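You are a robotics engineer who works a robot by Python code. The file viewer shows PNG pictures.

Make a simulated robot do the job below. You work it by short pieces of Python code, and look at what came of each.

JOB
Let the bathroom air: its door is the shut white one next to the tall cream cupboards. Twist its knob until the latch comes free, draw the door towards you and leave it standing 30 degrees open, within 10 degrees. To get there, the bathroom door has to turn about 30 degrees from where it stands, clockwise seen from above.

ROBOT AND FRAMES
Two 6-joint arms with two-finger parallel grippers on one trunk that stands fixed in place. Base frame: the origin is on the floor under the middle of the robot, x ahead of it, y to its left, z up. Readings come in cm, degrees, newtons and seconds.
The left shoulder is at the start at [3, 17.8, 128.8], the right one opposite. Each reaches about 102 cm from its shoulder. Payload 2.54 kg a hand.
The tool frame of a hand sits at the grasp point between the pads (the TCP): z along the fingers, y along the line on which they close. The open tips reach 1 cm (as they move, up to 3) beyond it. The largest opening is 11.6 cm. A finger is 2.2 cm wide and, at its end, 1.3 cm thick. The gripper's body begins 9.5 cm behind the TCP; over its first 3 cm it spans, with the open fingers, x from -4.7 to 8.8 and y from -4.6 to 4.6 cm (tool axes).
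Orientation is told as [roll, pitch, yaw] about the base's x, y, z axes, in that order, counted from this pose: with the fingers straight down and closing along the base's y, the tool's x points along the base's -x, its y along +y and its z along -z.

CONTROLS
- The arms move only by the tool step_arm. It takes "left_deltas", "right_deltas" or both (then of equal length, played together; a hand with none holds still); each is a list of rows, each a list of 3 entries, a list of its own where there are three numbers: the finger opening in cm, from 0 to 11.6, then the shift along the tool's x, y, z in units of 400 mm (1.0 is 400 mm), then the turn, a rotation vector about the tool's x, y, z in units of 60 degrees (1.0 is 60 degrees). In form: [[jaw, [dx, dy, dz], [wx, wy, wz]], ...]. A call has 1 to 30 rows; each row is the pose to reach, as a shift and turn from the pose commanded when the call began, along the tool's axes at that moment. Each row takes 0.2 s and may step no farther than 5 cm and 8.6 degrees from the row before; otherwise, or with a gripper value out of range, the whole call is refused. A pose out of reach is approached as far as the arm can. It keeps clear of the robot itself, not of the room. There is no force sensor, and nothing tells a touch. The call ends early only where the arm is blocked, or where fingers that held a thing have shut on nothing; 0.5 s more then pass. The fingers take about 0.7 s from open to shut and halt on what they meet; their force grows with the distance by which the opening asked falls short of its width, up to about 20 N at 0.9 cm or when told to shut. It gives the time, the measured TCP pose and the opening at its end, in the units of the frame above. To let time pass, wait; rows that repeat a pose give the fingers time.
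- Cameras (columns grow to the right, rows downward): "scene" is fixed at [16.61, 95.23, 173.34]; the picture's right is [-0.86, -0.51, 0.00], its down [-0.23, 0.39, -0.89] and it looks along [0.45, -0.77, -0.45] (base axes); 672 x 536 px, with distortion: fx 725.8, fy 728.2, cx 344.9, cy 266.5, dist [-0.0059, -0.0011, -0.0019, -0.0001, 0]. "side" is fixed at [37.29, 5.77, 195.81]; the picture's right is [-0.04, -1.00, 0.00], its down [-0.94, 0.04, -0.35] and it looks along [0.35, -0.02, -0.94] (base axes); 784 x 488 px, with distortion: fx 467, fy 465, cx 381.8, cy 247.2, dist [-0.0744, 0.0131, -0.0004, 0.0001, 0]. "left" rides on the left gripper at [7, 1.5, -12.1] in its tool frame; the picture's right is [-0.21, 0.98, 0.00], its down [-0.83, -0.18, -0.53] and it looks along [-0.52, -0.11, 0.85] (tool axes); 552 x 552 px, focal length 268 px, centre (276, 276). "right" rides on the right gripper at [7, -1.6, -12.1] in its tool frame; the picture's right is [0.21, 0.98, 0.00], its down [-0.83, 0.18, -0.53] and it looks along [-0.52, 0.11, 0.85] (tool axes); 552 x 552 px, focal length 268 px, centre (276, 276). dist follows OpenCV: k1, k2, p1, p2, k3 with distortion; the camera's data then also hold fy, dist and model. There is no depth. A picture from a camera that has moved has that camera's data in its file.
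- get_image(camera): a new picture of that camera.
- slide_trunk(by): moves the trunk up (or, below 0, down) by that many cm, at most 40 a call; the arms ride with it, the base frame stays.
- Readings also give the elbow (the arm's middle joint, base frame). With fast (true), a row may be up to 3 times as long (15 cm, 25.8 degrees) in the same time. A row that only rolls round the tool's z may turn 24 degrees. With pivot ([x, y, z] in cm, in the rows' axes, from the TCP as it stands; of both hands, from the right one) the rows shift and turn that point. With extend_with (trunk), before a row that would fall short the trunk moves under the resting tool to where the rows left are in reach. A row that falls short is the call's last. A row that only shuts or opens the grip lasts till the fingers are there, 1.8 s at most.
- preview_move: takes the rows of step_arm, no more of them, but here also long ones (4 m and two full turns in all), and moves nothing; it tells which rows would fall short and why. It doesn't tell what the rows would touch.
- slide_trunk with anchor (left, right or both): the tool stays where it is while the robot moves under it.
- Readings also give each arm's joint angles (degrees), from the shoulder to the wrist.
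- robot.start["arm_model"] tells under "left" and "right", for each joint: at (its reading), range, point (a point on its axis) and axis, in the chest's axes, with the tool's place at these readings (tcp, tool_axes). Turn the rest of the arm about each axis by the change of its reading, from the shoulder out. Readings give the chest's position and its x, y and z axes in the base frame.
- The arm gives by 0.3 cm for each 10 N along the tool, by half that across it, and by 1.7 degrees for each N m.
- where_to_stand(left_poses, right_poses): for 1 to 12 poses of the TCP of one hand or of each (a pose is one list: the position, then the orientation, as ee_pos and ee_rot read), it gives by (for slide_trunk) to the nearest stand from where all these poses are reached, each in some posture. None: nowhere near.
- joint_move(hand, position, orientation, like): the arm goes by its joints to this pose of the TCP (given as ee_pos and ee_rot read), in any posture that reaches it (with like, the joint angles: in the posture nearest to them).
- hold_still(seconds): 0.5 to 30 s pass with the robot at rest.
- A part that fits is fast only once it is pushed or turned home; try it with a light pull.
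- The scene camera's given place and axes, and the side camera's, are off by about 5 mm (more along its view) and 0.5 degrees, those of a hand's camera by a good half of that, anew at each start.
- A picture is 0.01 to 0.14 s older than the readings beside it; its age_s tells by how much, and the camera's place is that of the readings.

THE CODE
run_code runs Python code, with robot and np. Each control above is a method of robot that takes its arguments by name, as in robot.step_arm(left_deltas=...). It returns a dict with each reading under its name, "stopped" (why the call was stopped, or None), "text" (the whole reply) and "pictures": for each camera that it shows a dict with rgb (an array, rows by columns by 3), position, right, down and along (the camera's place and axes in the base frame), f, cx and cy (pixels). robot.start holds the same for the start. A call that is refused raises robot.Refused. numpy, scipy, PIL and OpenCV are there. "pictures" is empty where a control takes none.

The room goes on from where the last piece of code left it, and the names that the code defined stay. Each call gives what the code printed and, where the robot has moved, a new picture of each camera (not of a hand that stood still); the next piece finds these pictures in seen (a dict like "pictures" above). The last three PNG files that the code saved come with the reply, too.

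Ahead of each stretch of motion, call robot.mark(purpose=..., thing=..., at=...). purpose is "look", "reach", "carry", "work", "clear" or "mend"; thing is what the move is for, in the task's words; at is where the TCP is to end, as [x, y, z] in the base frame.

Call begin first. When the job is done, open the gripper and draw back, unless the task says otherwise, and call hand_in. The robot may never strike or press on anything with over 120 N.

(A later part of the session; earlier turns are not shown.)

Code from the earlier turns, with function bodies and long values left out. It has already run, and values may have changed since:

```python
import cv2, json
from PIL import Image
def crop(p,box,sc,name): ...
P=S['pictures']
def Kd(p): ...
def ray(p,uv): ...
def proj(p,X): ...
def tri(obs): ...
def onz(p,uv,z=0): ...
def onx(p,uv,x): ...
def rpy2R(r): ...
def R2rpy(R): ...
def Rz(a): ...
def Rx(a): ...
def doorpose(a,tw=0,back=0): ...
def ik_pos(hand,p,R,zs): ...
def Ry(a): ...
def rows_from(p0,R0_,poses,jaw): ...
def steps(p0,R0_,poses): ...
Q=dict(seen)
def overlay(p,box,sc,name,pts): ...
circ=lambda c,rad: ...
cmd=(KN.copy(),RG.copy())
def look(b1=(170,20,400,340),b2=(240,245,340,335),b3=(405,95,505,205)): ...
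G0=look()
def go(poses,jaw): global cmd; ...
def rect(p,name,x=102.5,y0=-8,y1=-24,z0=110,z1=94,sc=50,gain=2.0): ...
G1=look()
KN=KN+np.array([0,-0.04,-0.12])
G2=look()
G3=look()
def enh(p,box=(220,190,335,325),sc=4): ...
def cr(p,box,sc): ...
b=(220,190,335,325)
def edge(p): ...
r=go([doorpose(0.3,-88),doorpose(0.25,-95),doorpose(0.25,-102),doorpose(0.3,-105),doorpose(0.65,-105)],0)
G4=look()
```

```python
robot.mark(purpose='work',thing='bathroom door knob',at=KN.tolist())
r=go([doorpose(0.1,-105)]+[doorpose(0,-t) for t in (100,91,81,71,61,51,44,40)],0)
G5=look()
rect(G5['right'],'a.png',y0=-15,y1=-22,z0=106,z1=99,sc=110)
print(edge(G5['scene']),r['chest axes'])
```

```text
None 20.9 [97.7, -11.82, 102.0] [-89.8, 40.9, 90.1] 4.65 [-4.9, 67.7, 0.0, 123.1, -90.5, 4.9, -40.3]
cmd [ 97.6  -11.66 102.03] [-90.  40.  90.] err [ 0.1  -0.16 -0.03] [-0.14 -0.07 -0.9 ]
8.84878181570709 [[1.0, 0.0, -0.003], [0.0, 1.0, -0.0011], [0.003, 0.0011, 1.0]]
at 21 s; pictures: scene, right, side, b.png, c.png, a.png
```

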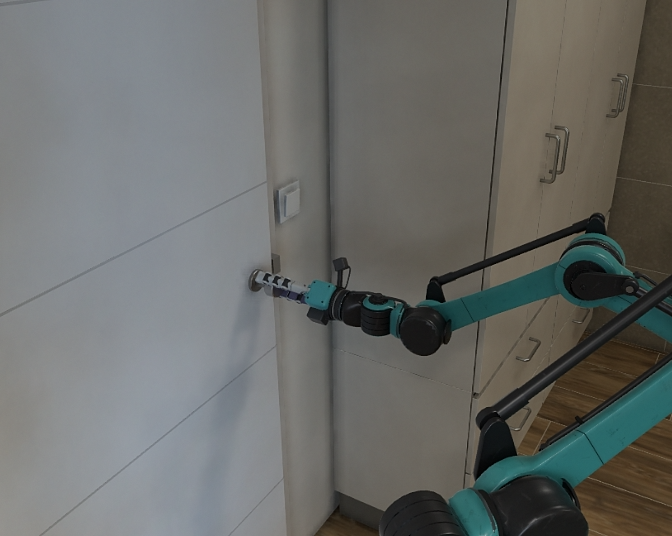

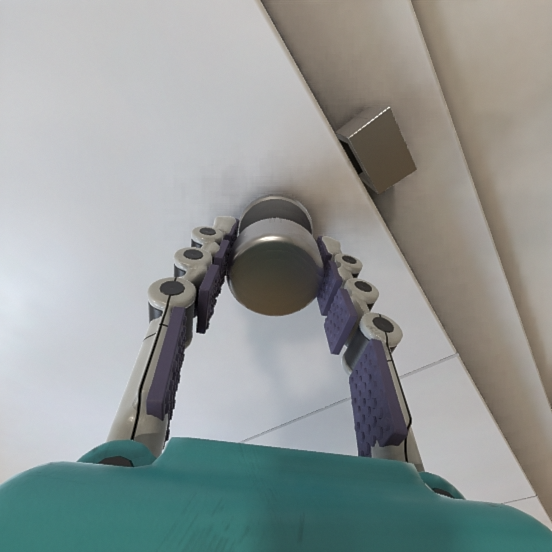

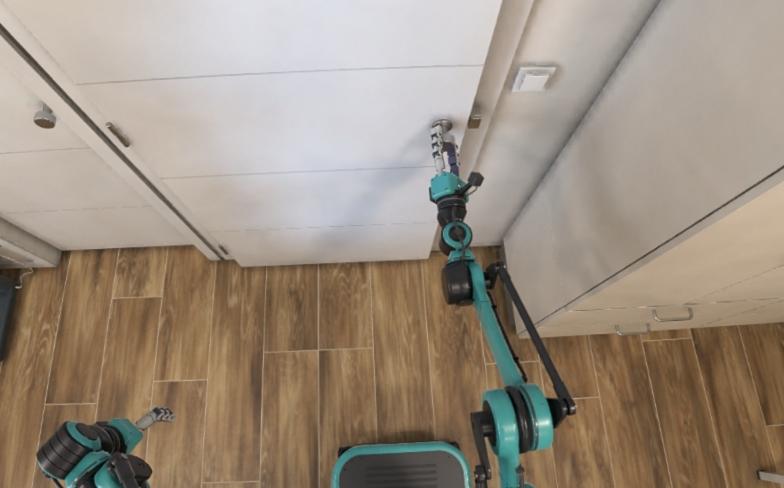

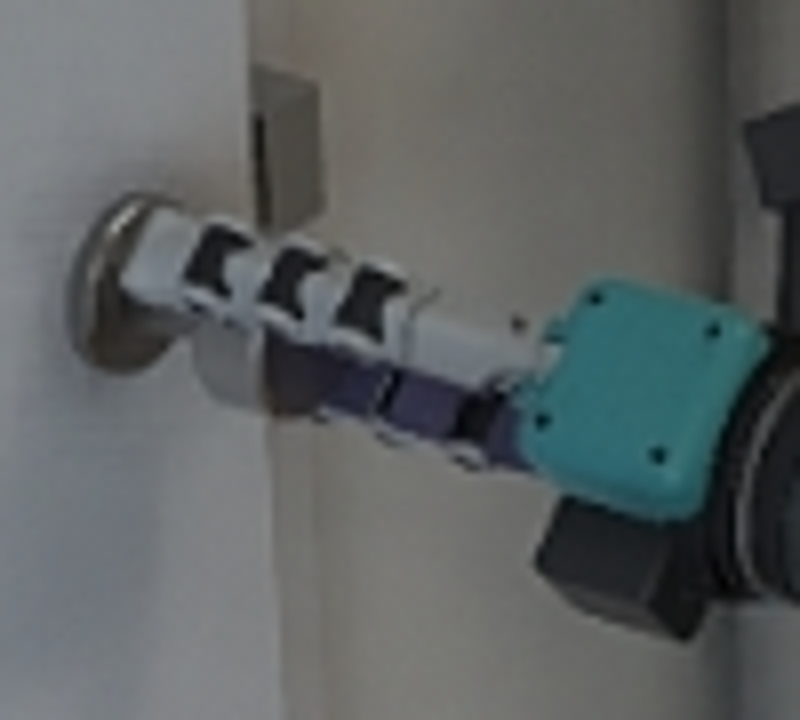

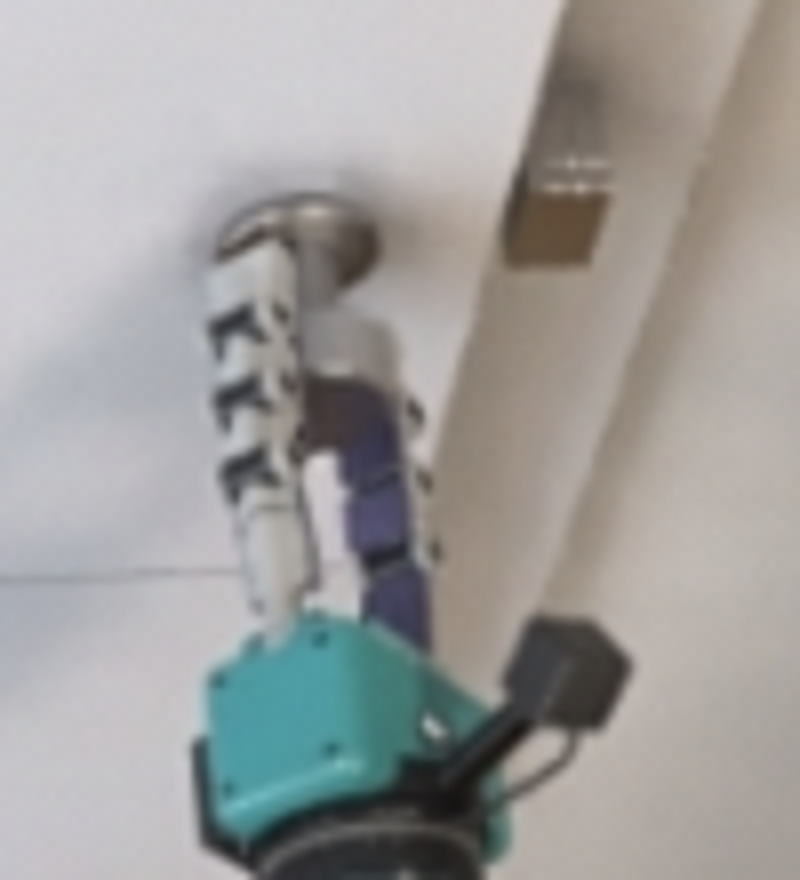

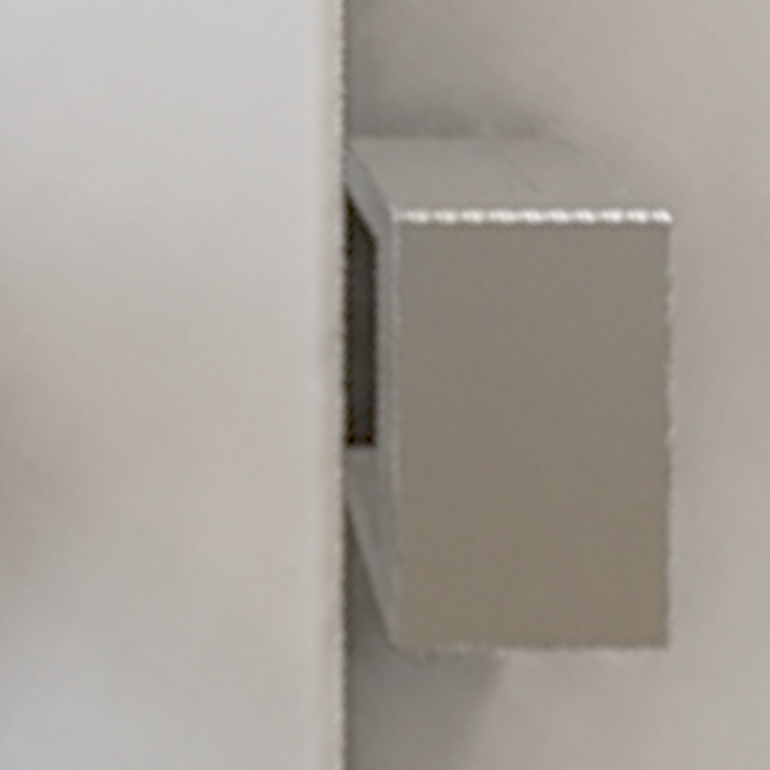

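```python
H=np.array([102.0,64.9,0])
robot.mark(purpose='work',thing='bathroom door',at=doorpose(4)[0].tolist())
r=go([doorpose(a,-40) for a in (0.2,0.6,1.1,1.7,2.4,3.1,3.7,4.0)],0)
G6=look()
print(r['chest axes'])
```

```text
None 23.0 [92.61, -11.18, 102.06] [-89.9, 40.5, 86.0] 4.65 [-7.2, 60.8, 0.0, 131.7, -91.1, 11.2, -39.5]
cmd [ 92.27 -11.17 102.03] [-90.  40.  86.] err [ 0.34 -0.01  0.03] [-0.1  0.  -0.5]
[[1.0, 0.0002, -0.0032], [-0.0002, 1.0, -0.0011], [0.0032, 0.0011, 1.0]]
at 23 s; pictures: scene, right, side, a.png, b.png, c.png
```

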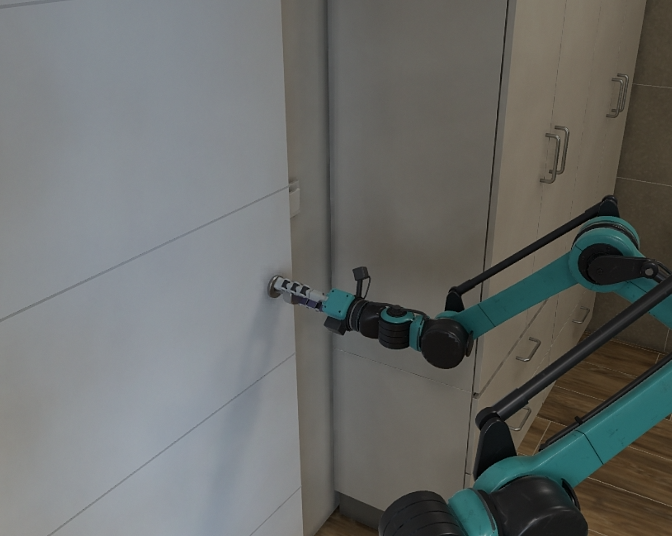

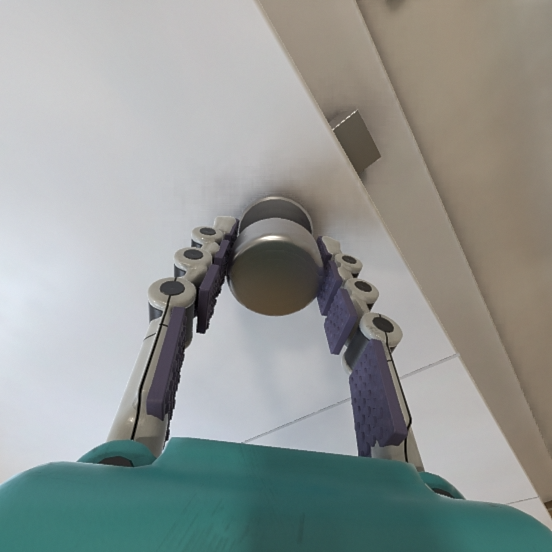

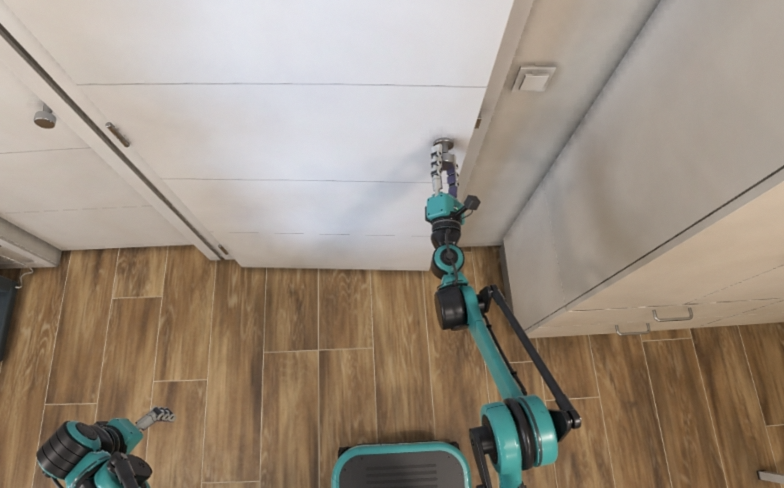

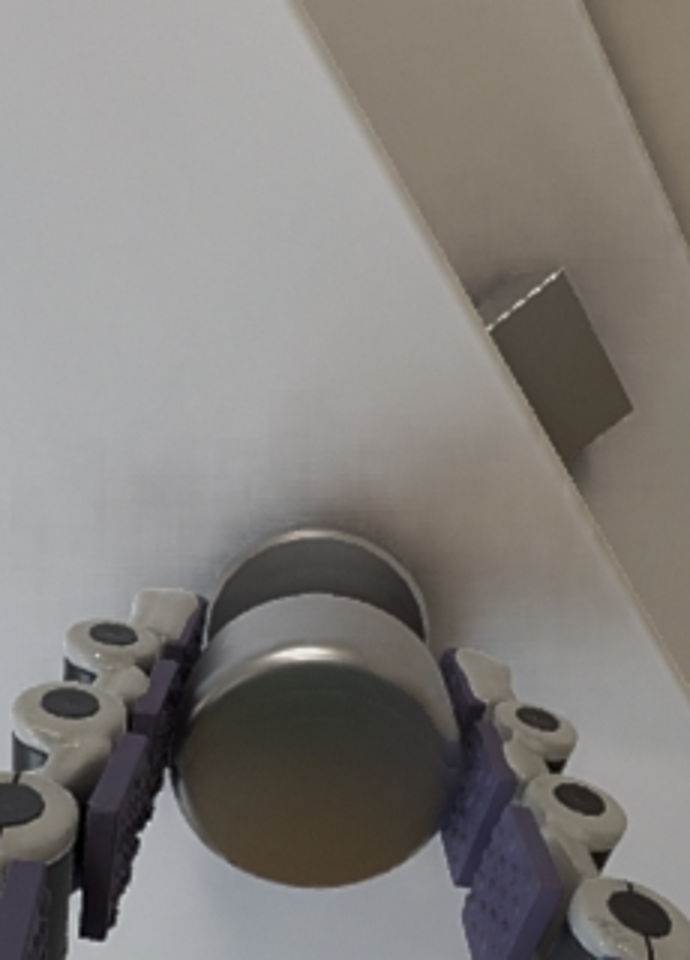

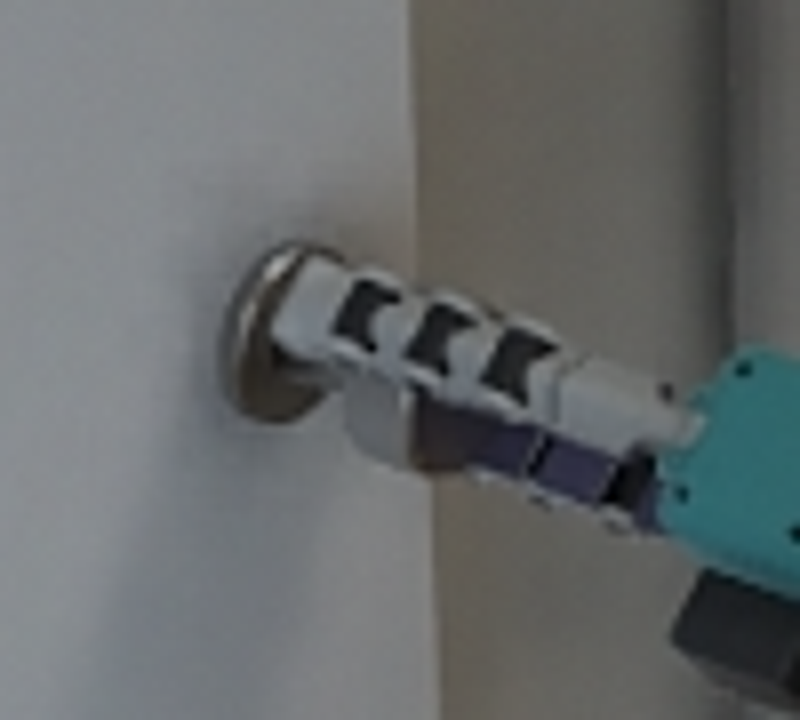

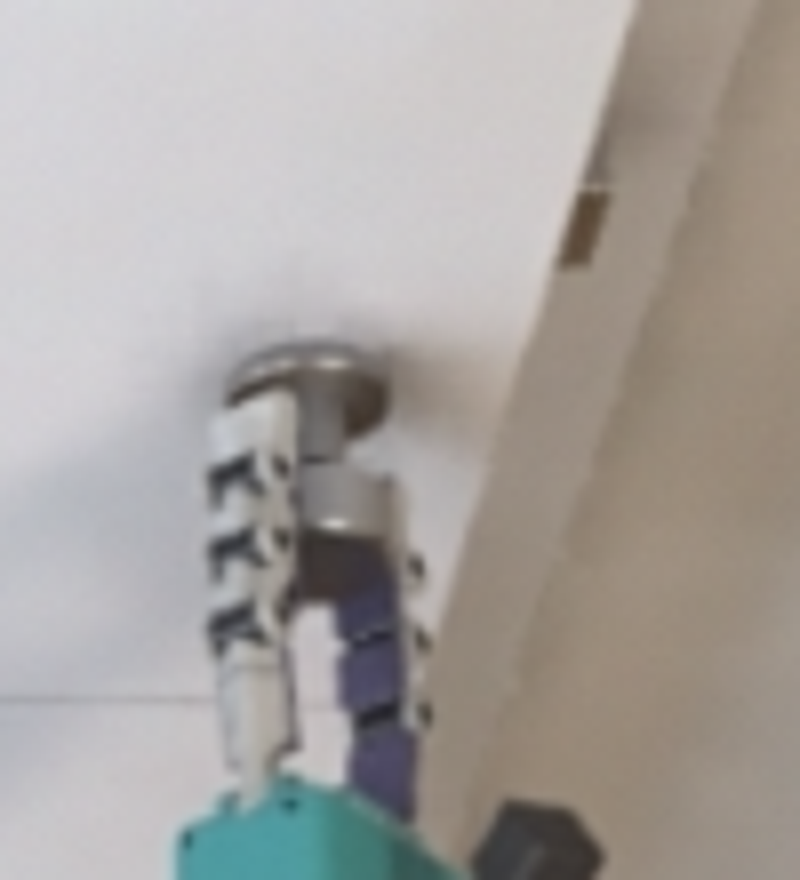

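```python
N=26; poses=[]
sm=lambda t:3*t*t-2*t**3
for i in range(1,N+1):
    t=i/N
    poses.append(doorpose(4+26.2*sm(t),-40-50*sm(np.clip((t-0.15)/0.75,0,1))))
print(steps(*cmd,poses))
pv=robot.preview_move(right_deltas=rows_from(*cmd,poses+[doorpose(30.2,-90,4),doorpose(30.2,-90,8),doorpose(30.2,-90,12)],0))['text'];print(pv)
if 'every row is in reach' in pv:
    robot.mark(purpose='work',thing='bathroom door',at=poses[-1][0].tolist())
    r=go(poses,0)
```

```text
[2.02 4.13]
every row is in reach
None 28.6 [59.72, 1.02, 102.05] [172.6, 89.8, -37.6] 4.65 [-41.2, 43.6, 0.0, 157.5, -90.3, 71.4, -89.7]
code18:11: UserWarning: Gimbal lock detected. Setting third angle to zero since it is not possible to uniquely determine all angles.
  r=go(poses,0)
cmd [ 59.69   0.94 102.03] [-149.8   90.     0. ] err [0.03 0.08 0.02] [ 0.    0.2  -0.03]
at 29 s; pictures: scene, right, side
```

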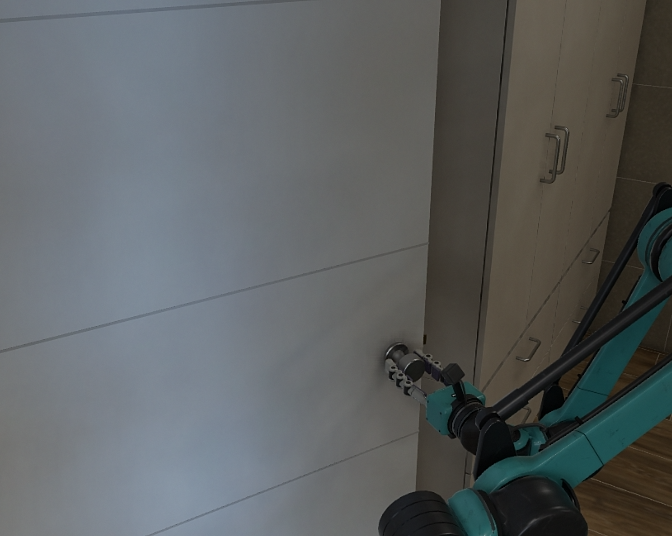

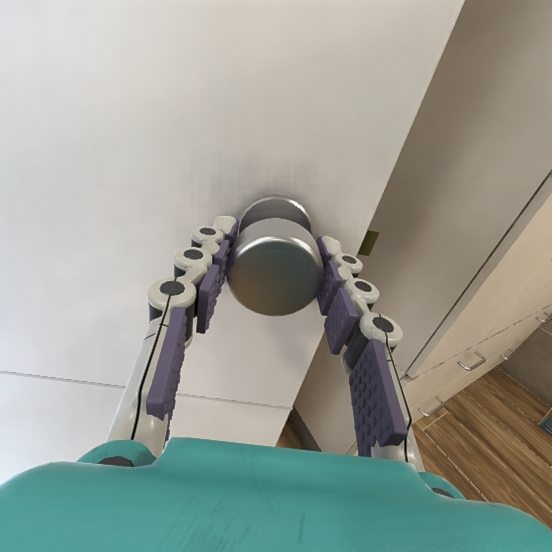

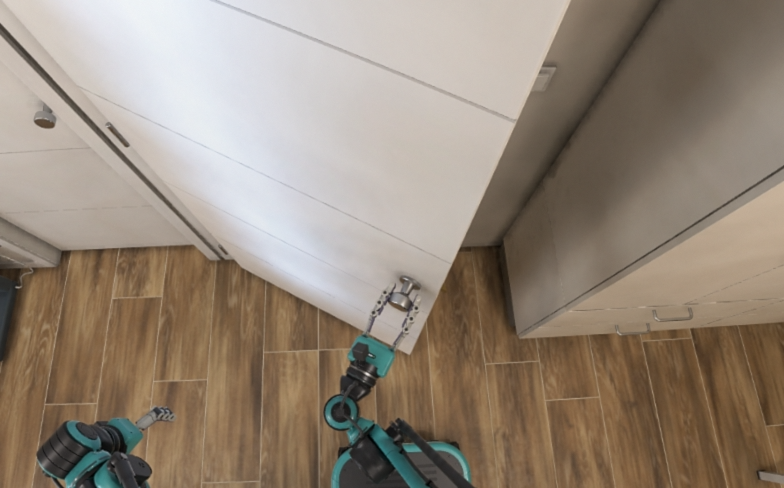

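```python
import warnings; warnings.filterwarnings('ignore')
poses=[doorpose(30.2,-90,b) for b in (0,1.5,4.5,8,10.8,12)]
robot.mark(purpose='clear',thing='bathroom door knob',at=poses[-1][0].tolist())
before=seen['side']
r=go(poses,[8,8.5,9,9,9,9])
s=robot.get_image(camera='side')['pictures']['side']
b=(490,100,540,145)
Image.fromarray(np.hstack([cr(before,b,9),cr(s,b,9)])).save('a.png')
for z,u0,u1 in [(122,(78,87),(516,121)),(1,(241,267),(410,354))]:
    a,c=onz(s,u0,z),onz(s,u1,z); print(a,c,np.degrees(np.arctan2(a[0]-c[0],a[1]-c[1])))
```

```text
None 30.7 [49.26, 6.89, 102.29] [123.3, 89.8, -86.8] 9.0 [-55.8, 42.0, 0.0, 160.6, -90.2, 86.0, -90.0]
cmd [ 49.31   6.98 102.03] [-149.8   90.     0. ] err [-0.05 -0.09  0.26] [ 0.1   0.11 -0.17]
[101.95  64.43 122.  ] [ 89.11 -22.   122.  ] 8.449388046148599
[102.78  65.03   1.  ] [61.85 -6.93  1.  ] 29.627544315801675
at 31 s; pictures: scene, right, side, a.png
```

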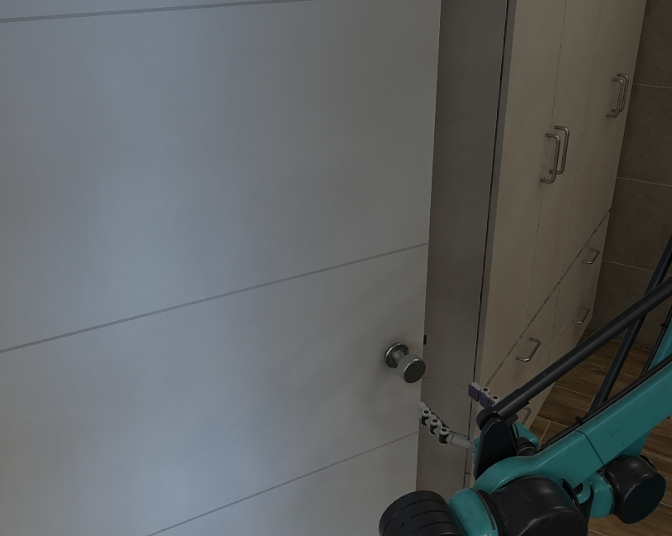

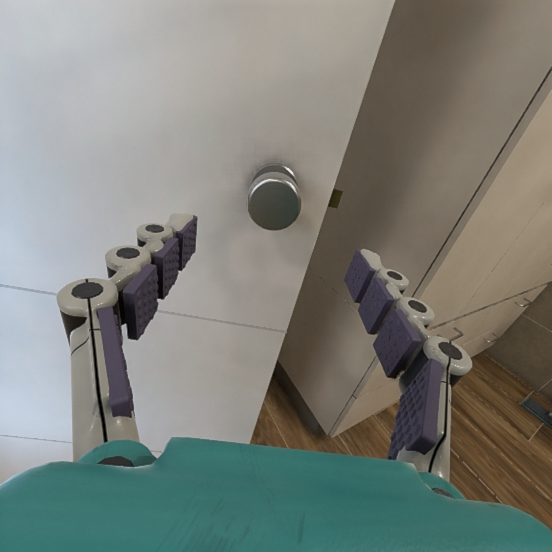

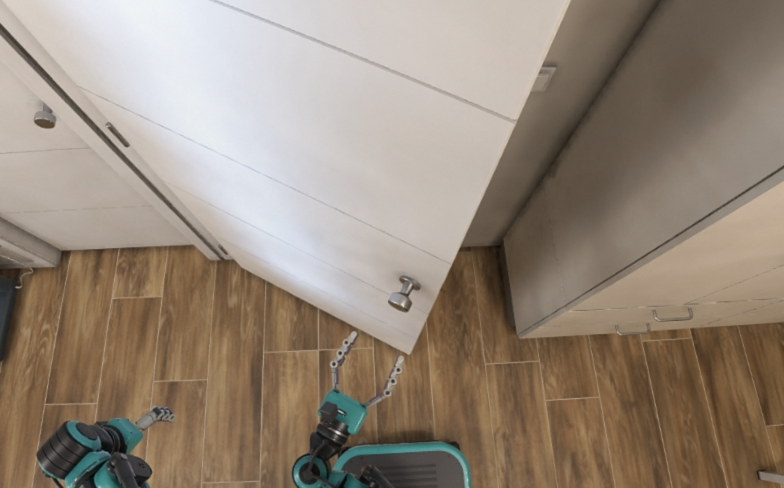

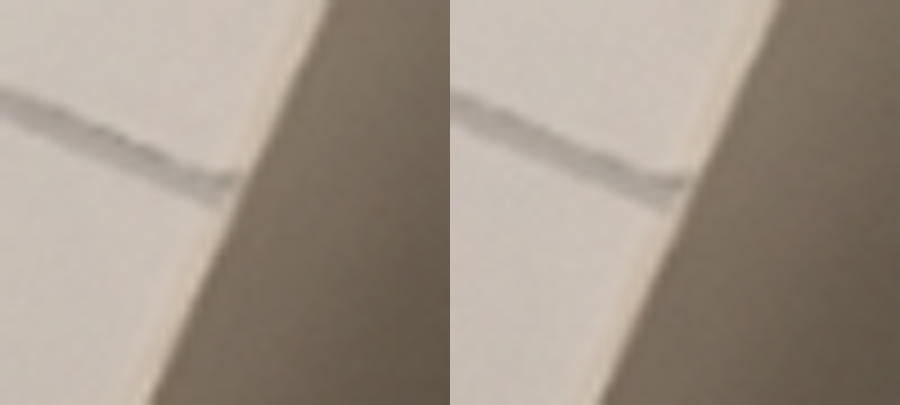

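```python
for z,u0,u1 in [(122,(78,87),(452,263)),(161.7,(212,0),(516,121))]:
    a,c=onz(s,u0,z),onz(s,u1,z); print(a,c,np.degrees(np.arctan2(a[0]-c[0],a[1]-c[1])))
```

```text
[101.95  64.43 122.  ] [ 61.28  -7.   122.  ] 29.65864874069885
[ 77.31  21.13 161.7 ] [ 61.24  -7.06 161.7 ] 29.673881827702026
at 31 s; pictures: none, as the robot has not moved
```

Request:
hand_in()

```text
Handed in.
```

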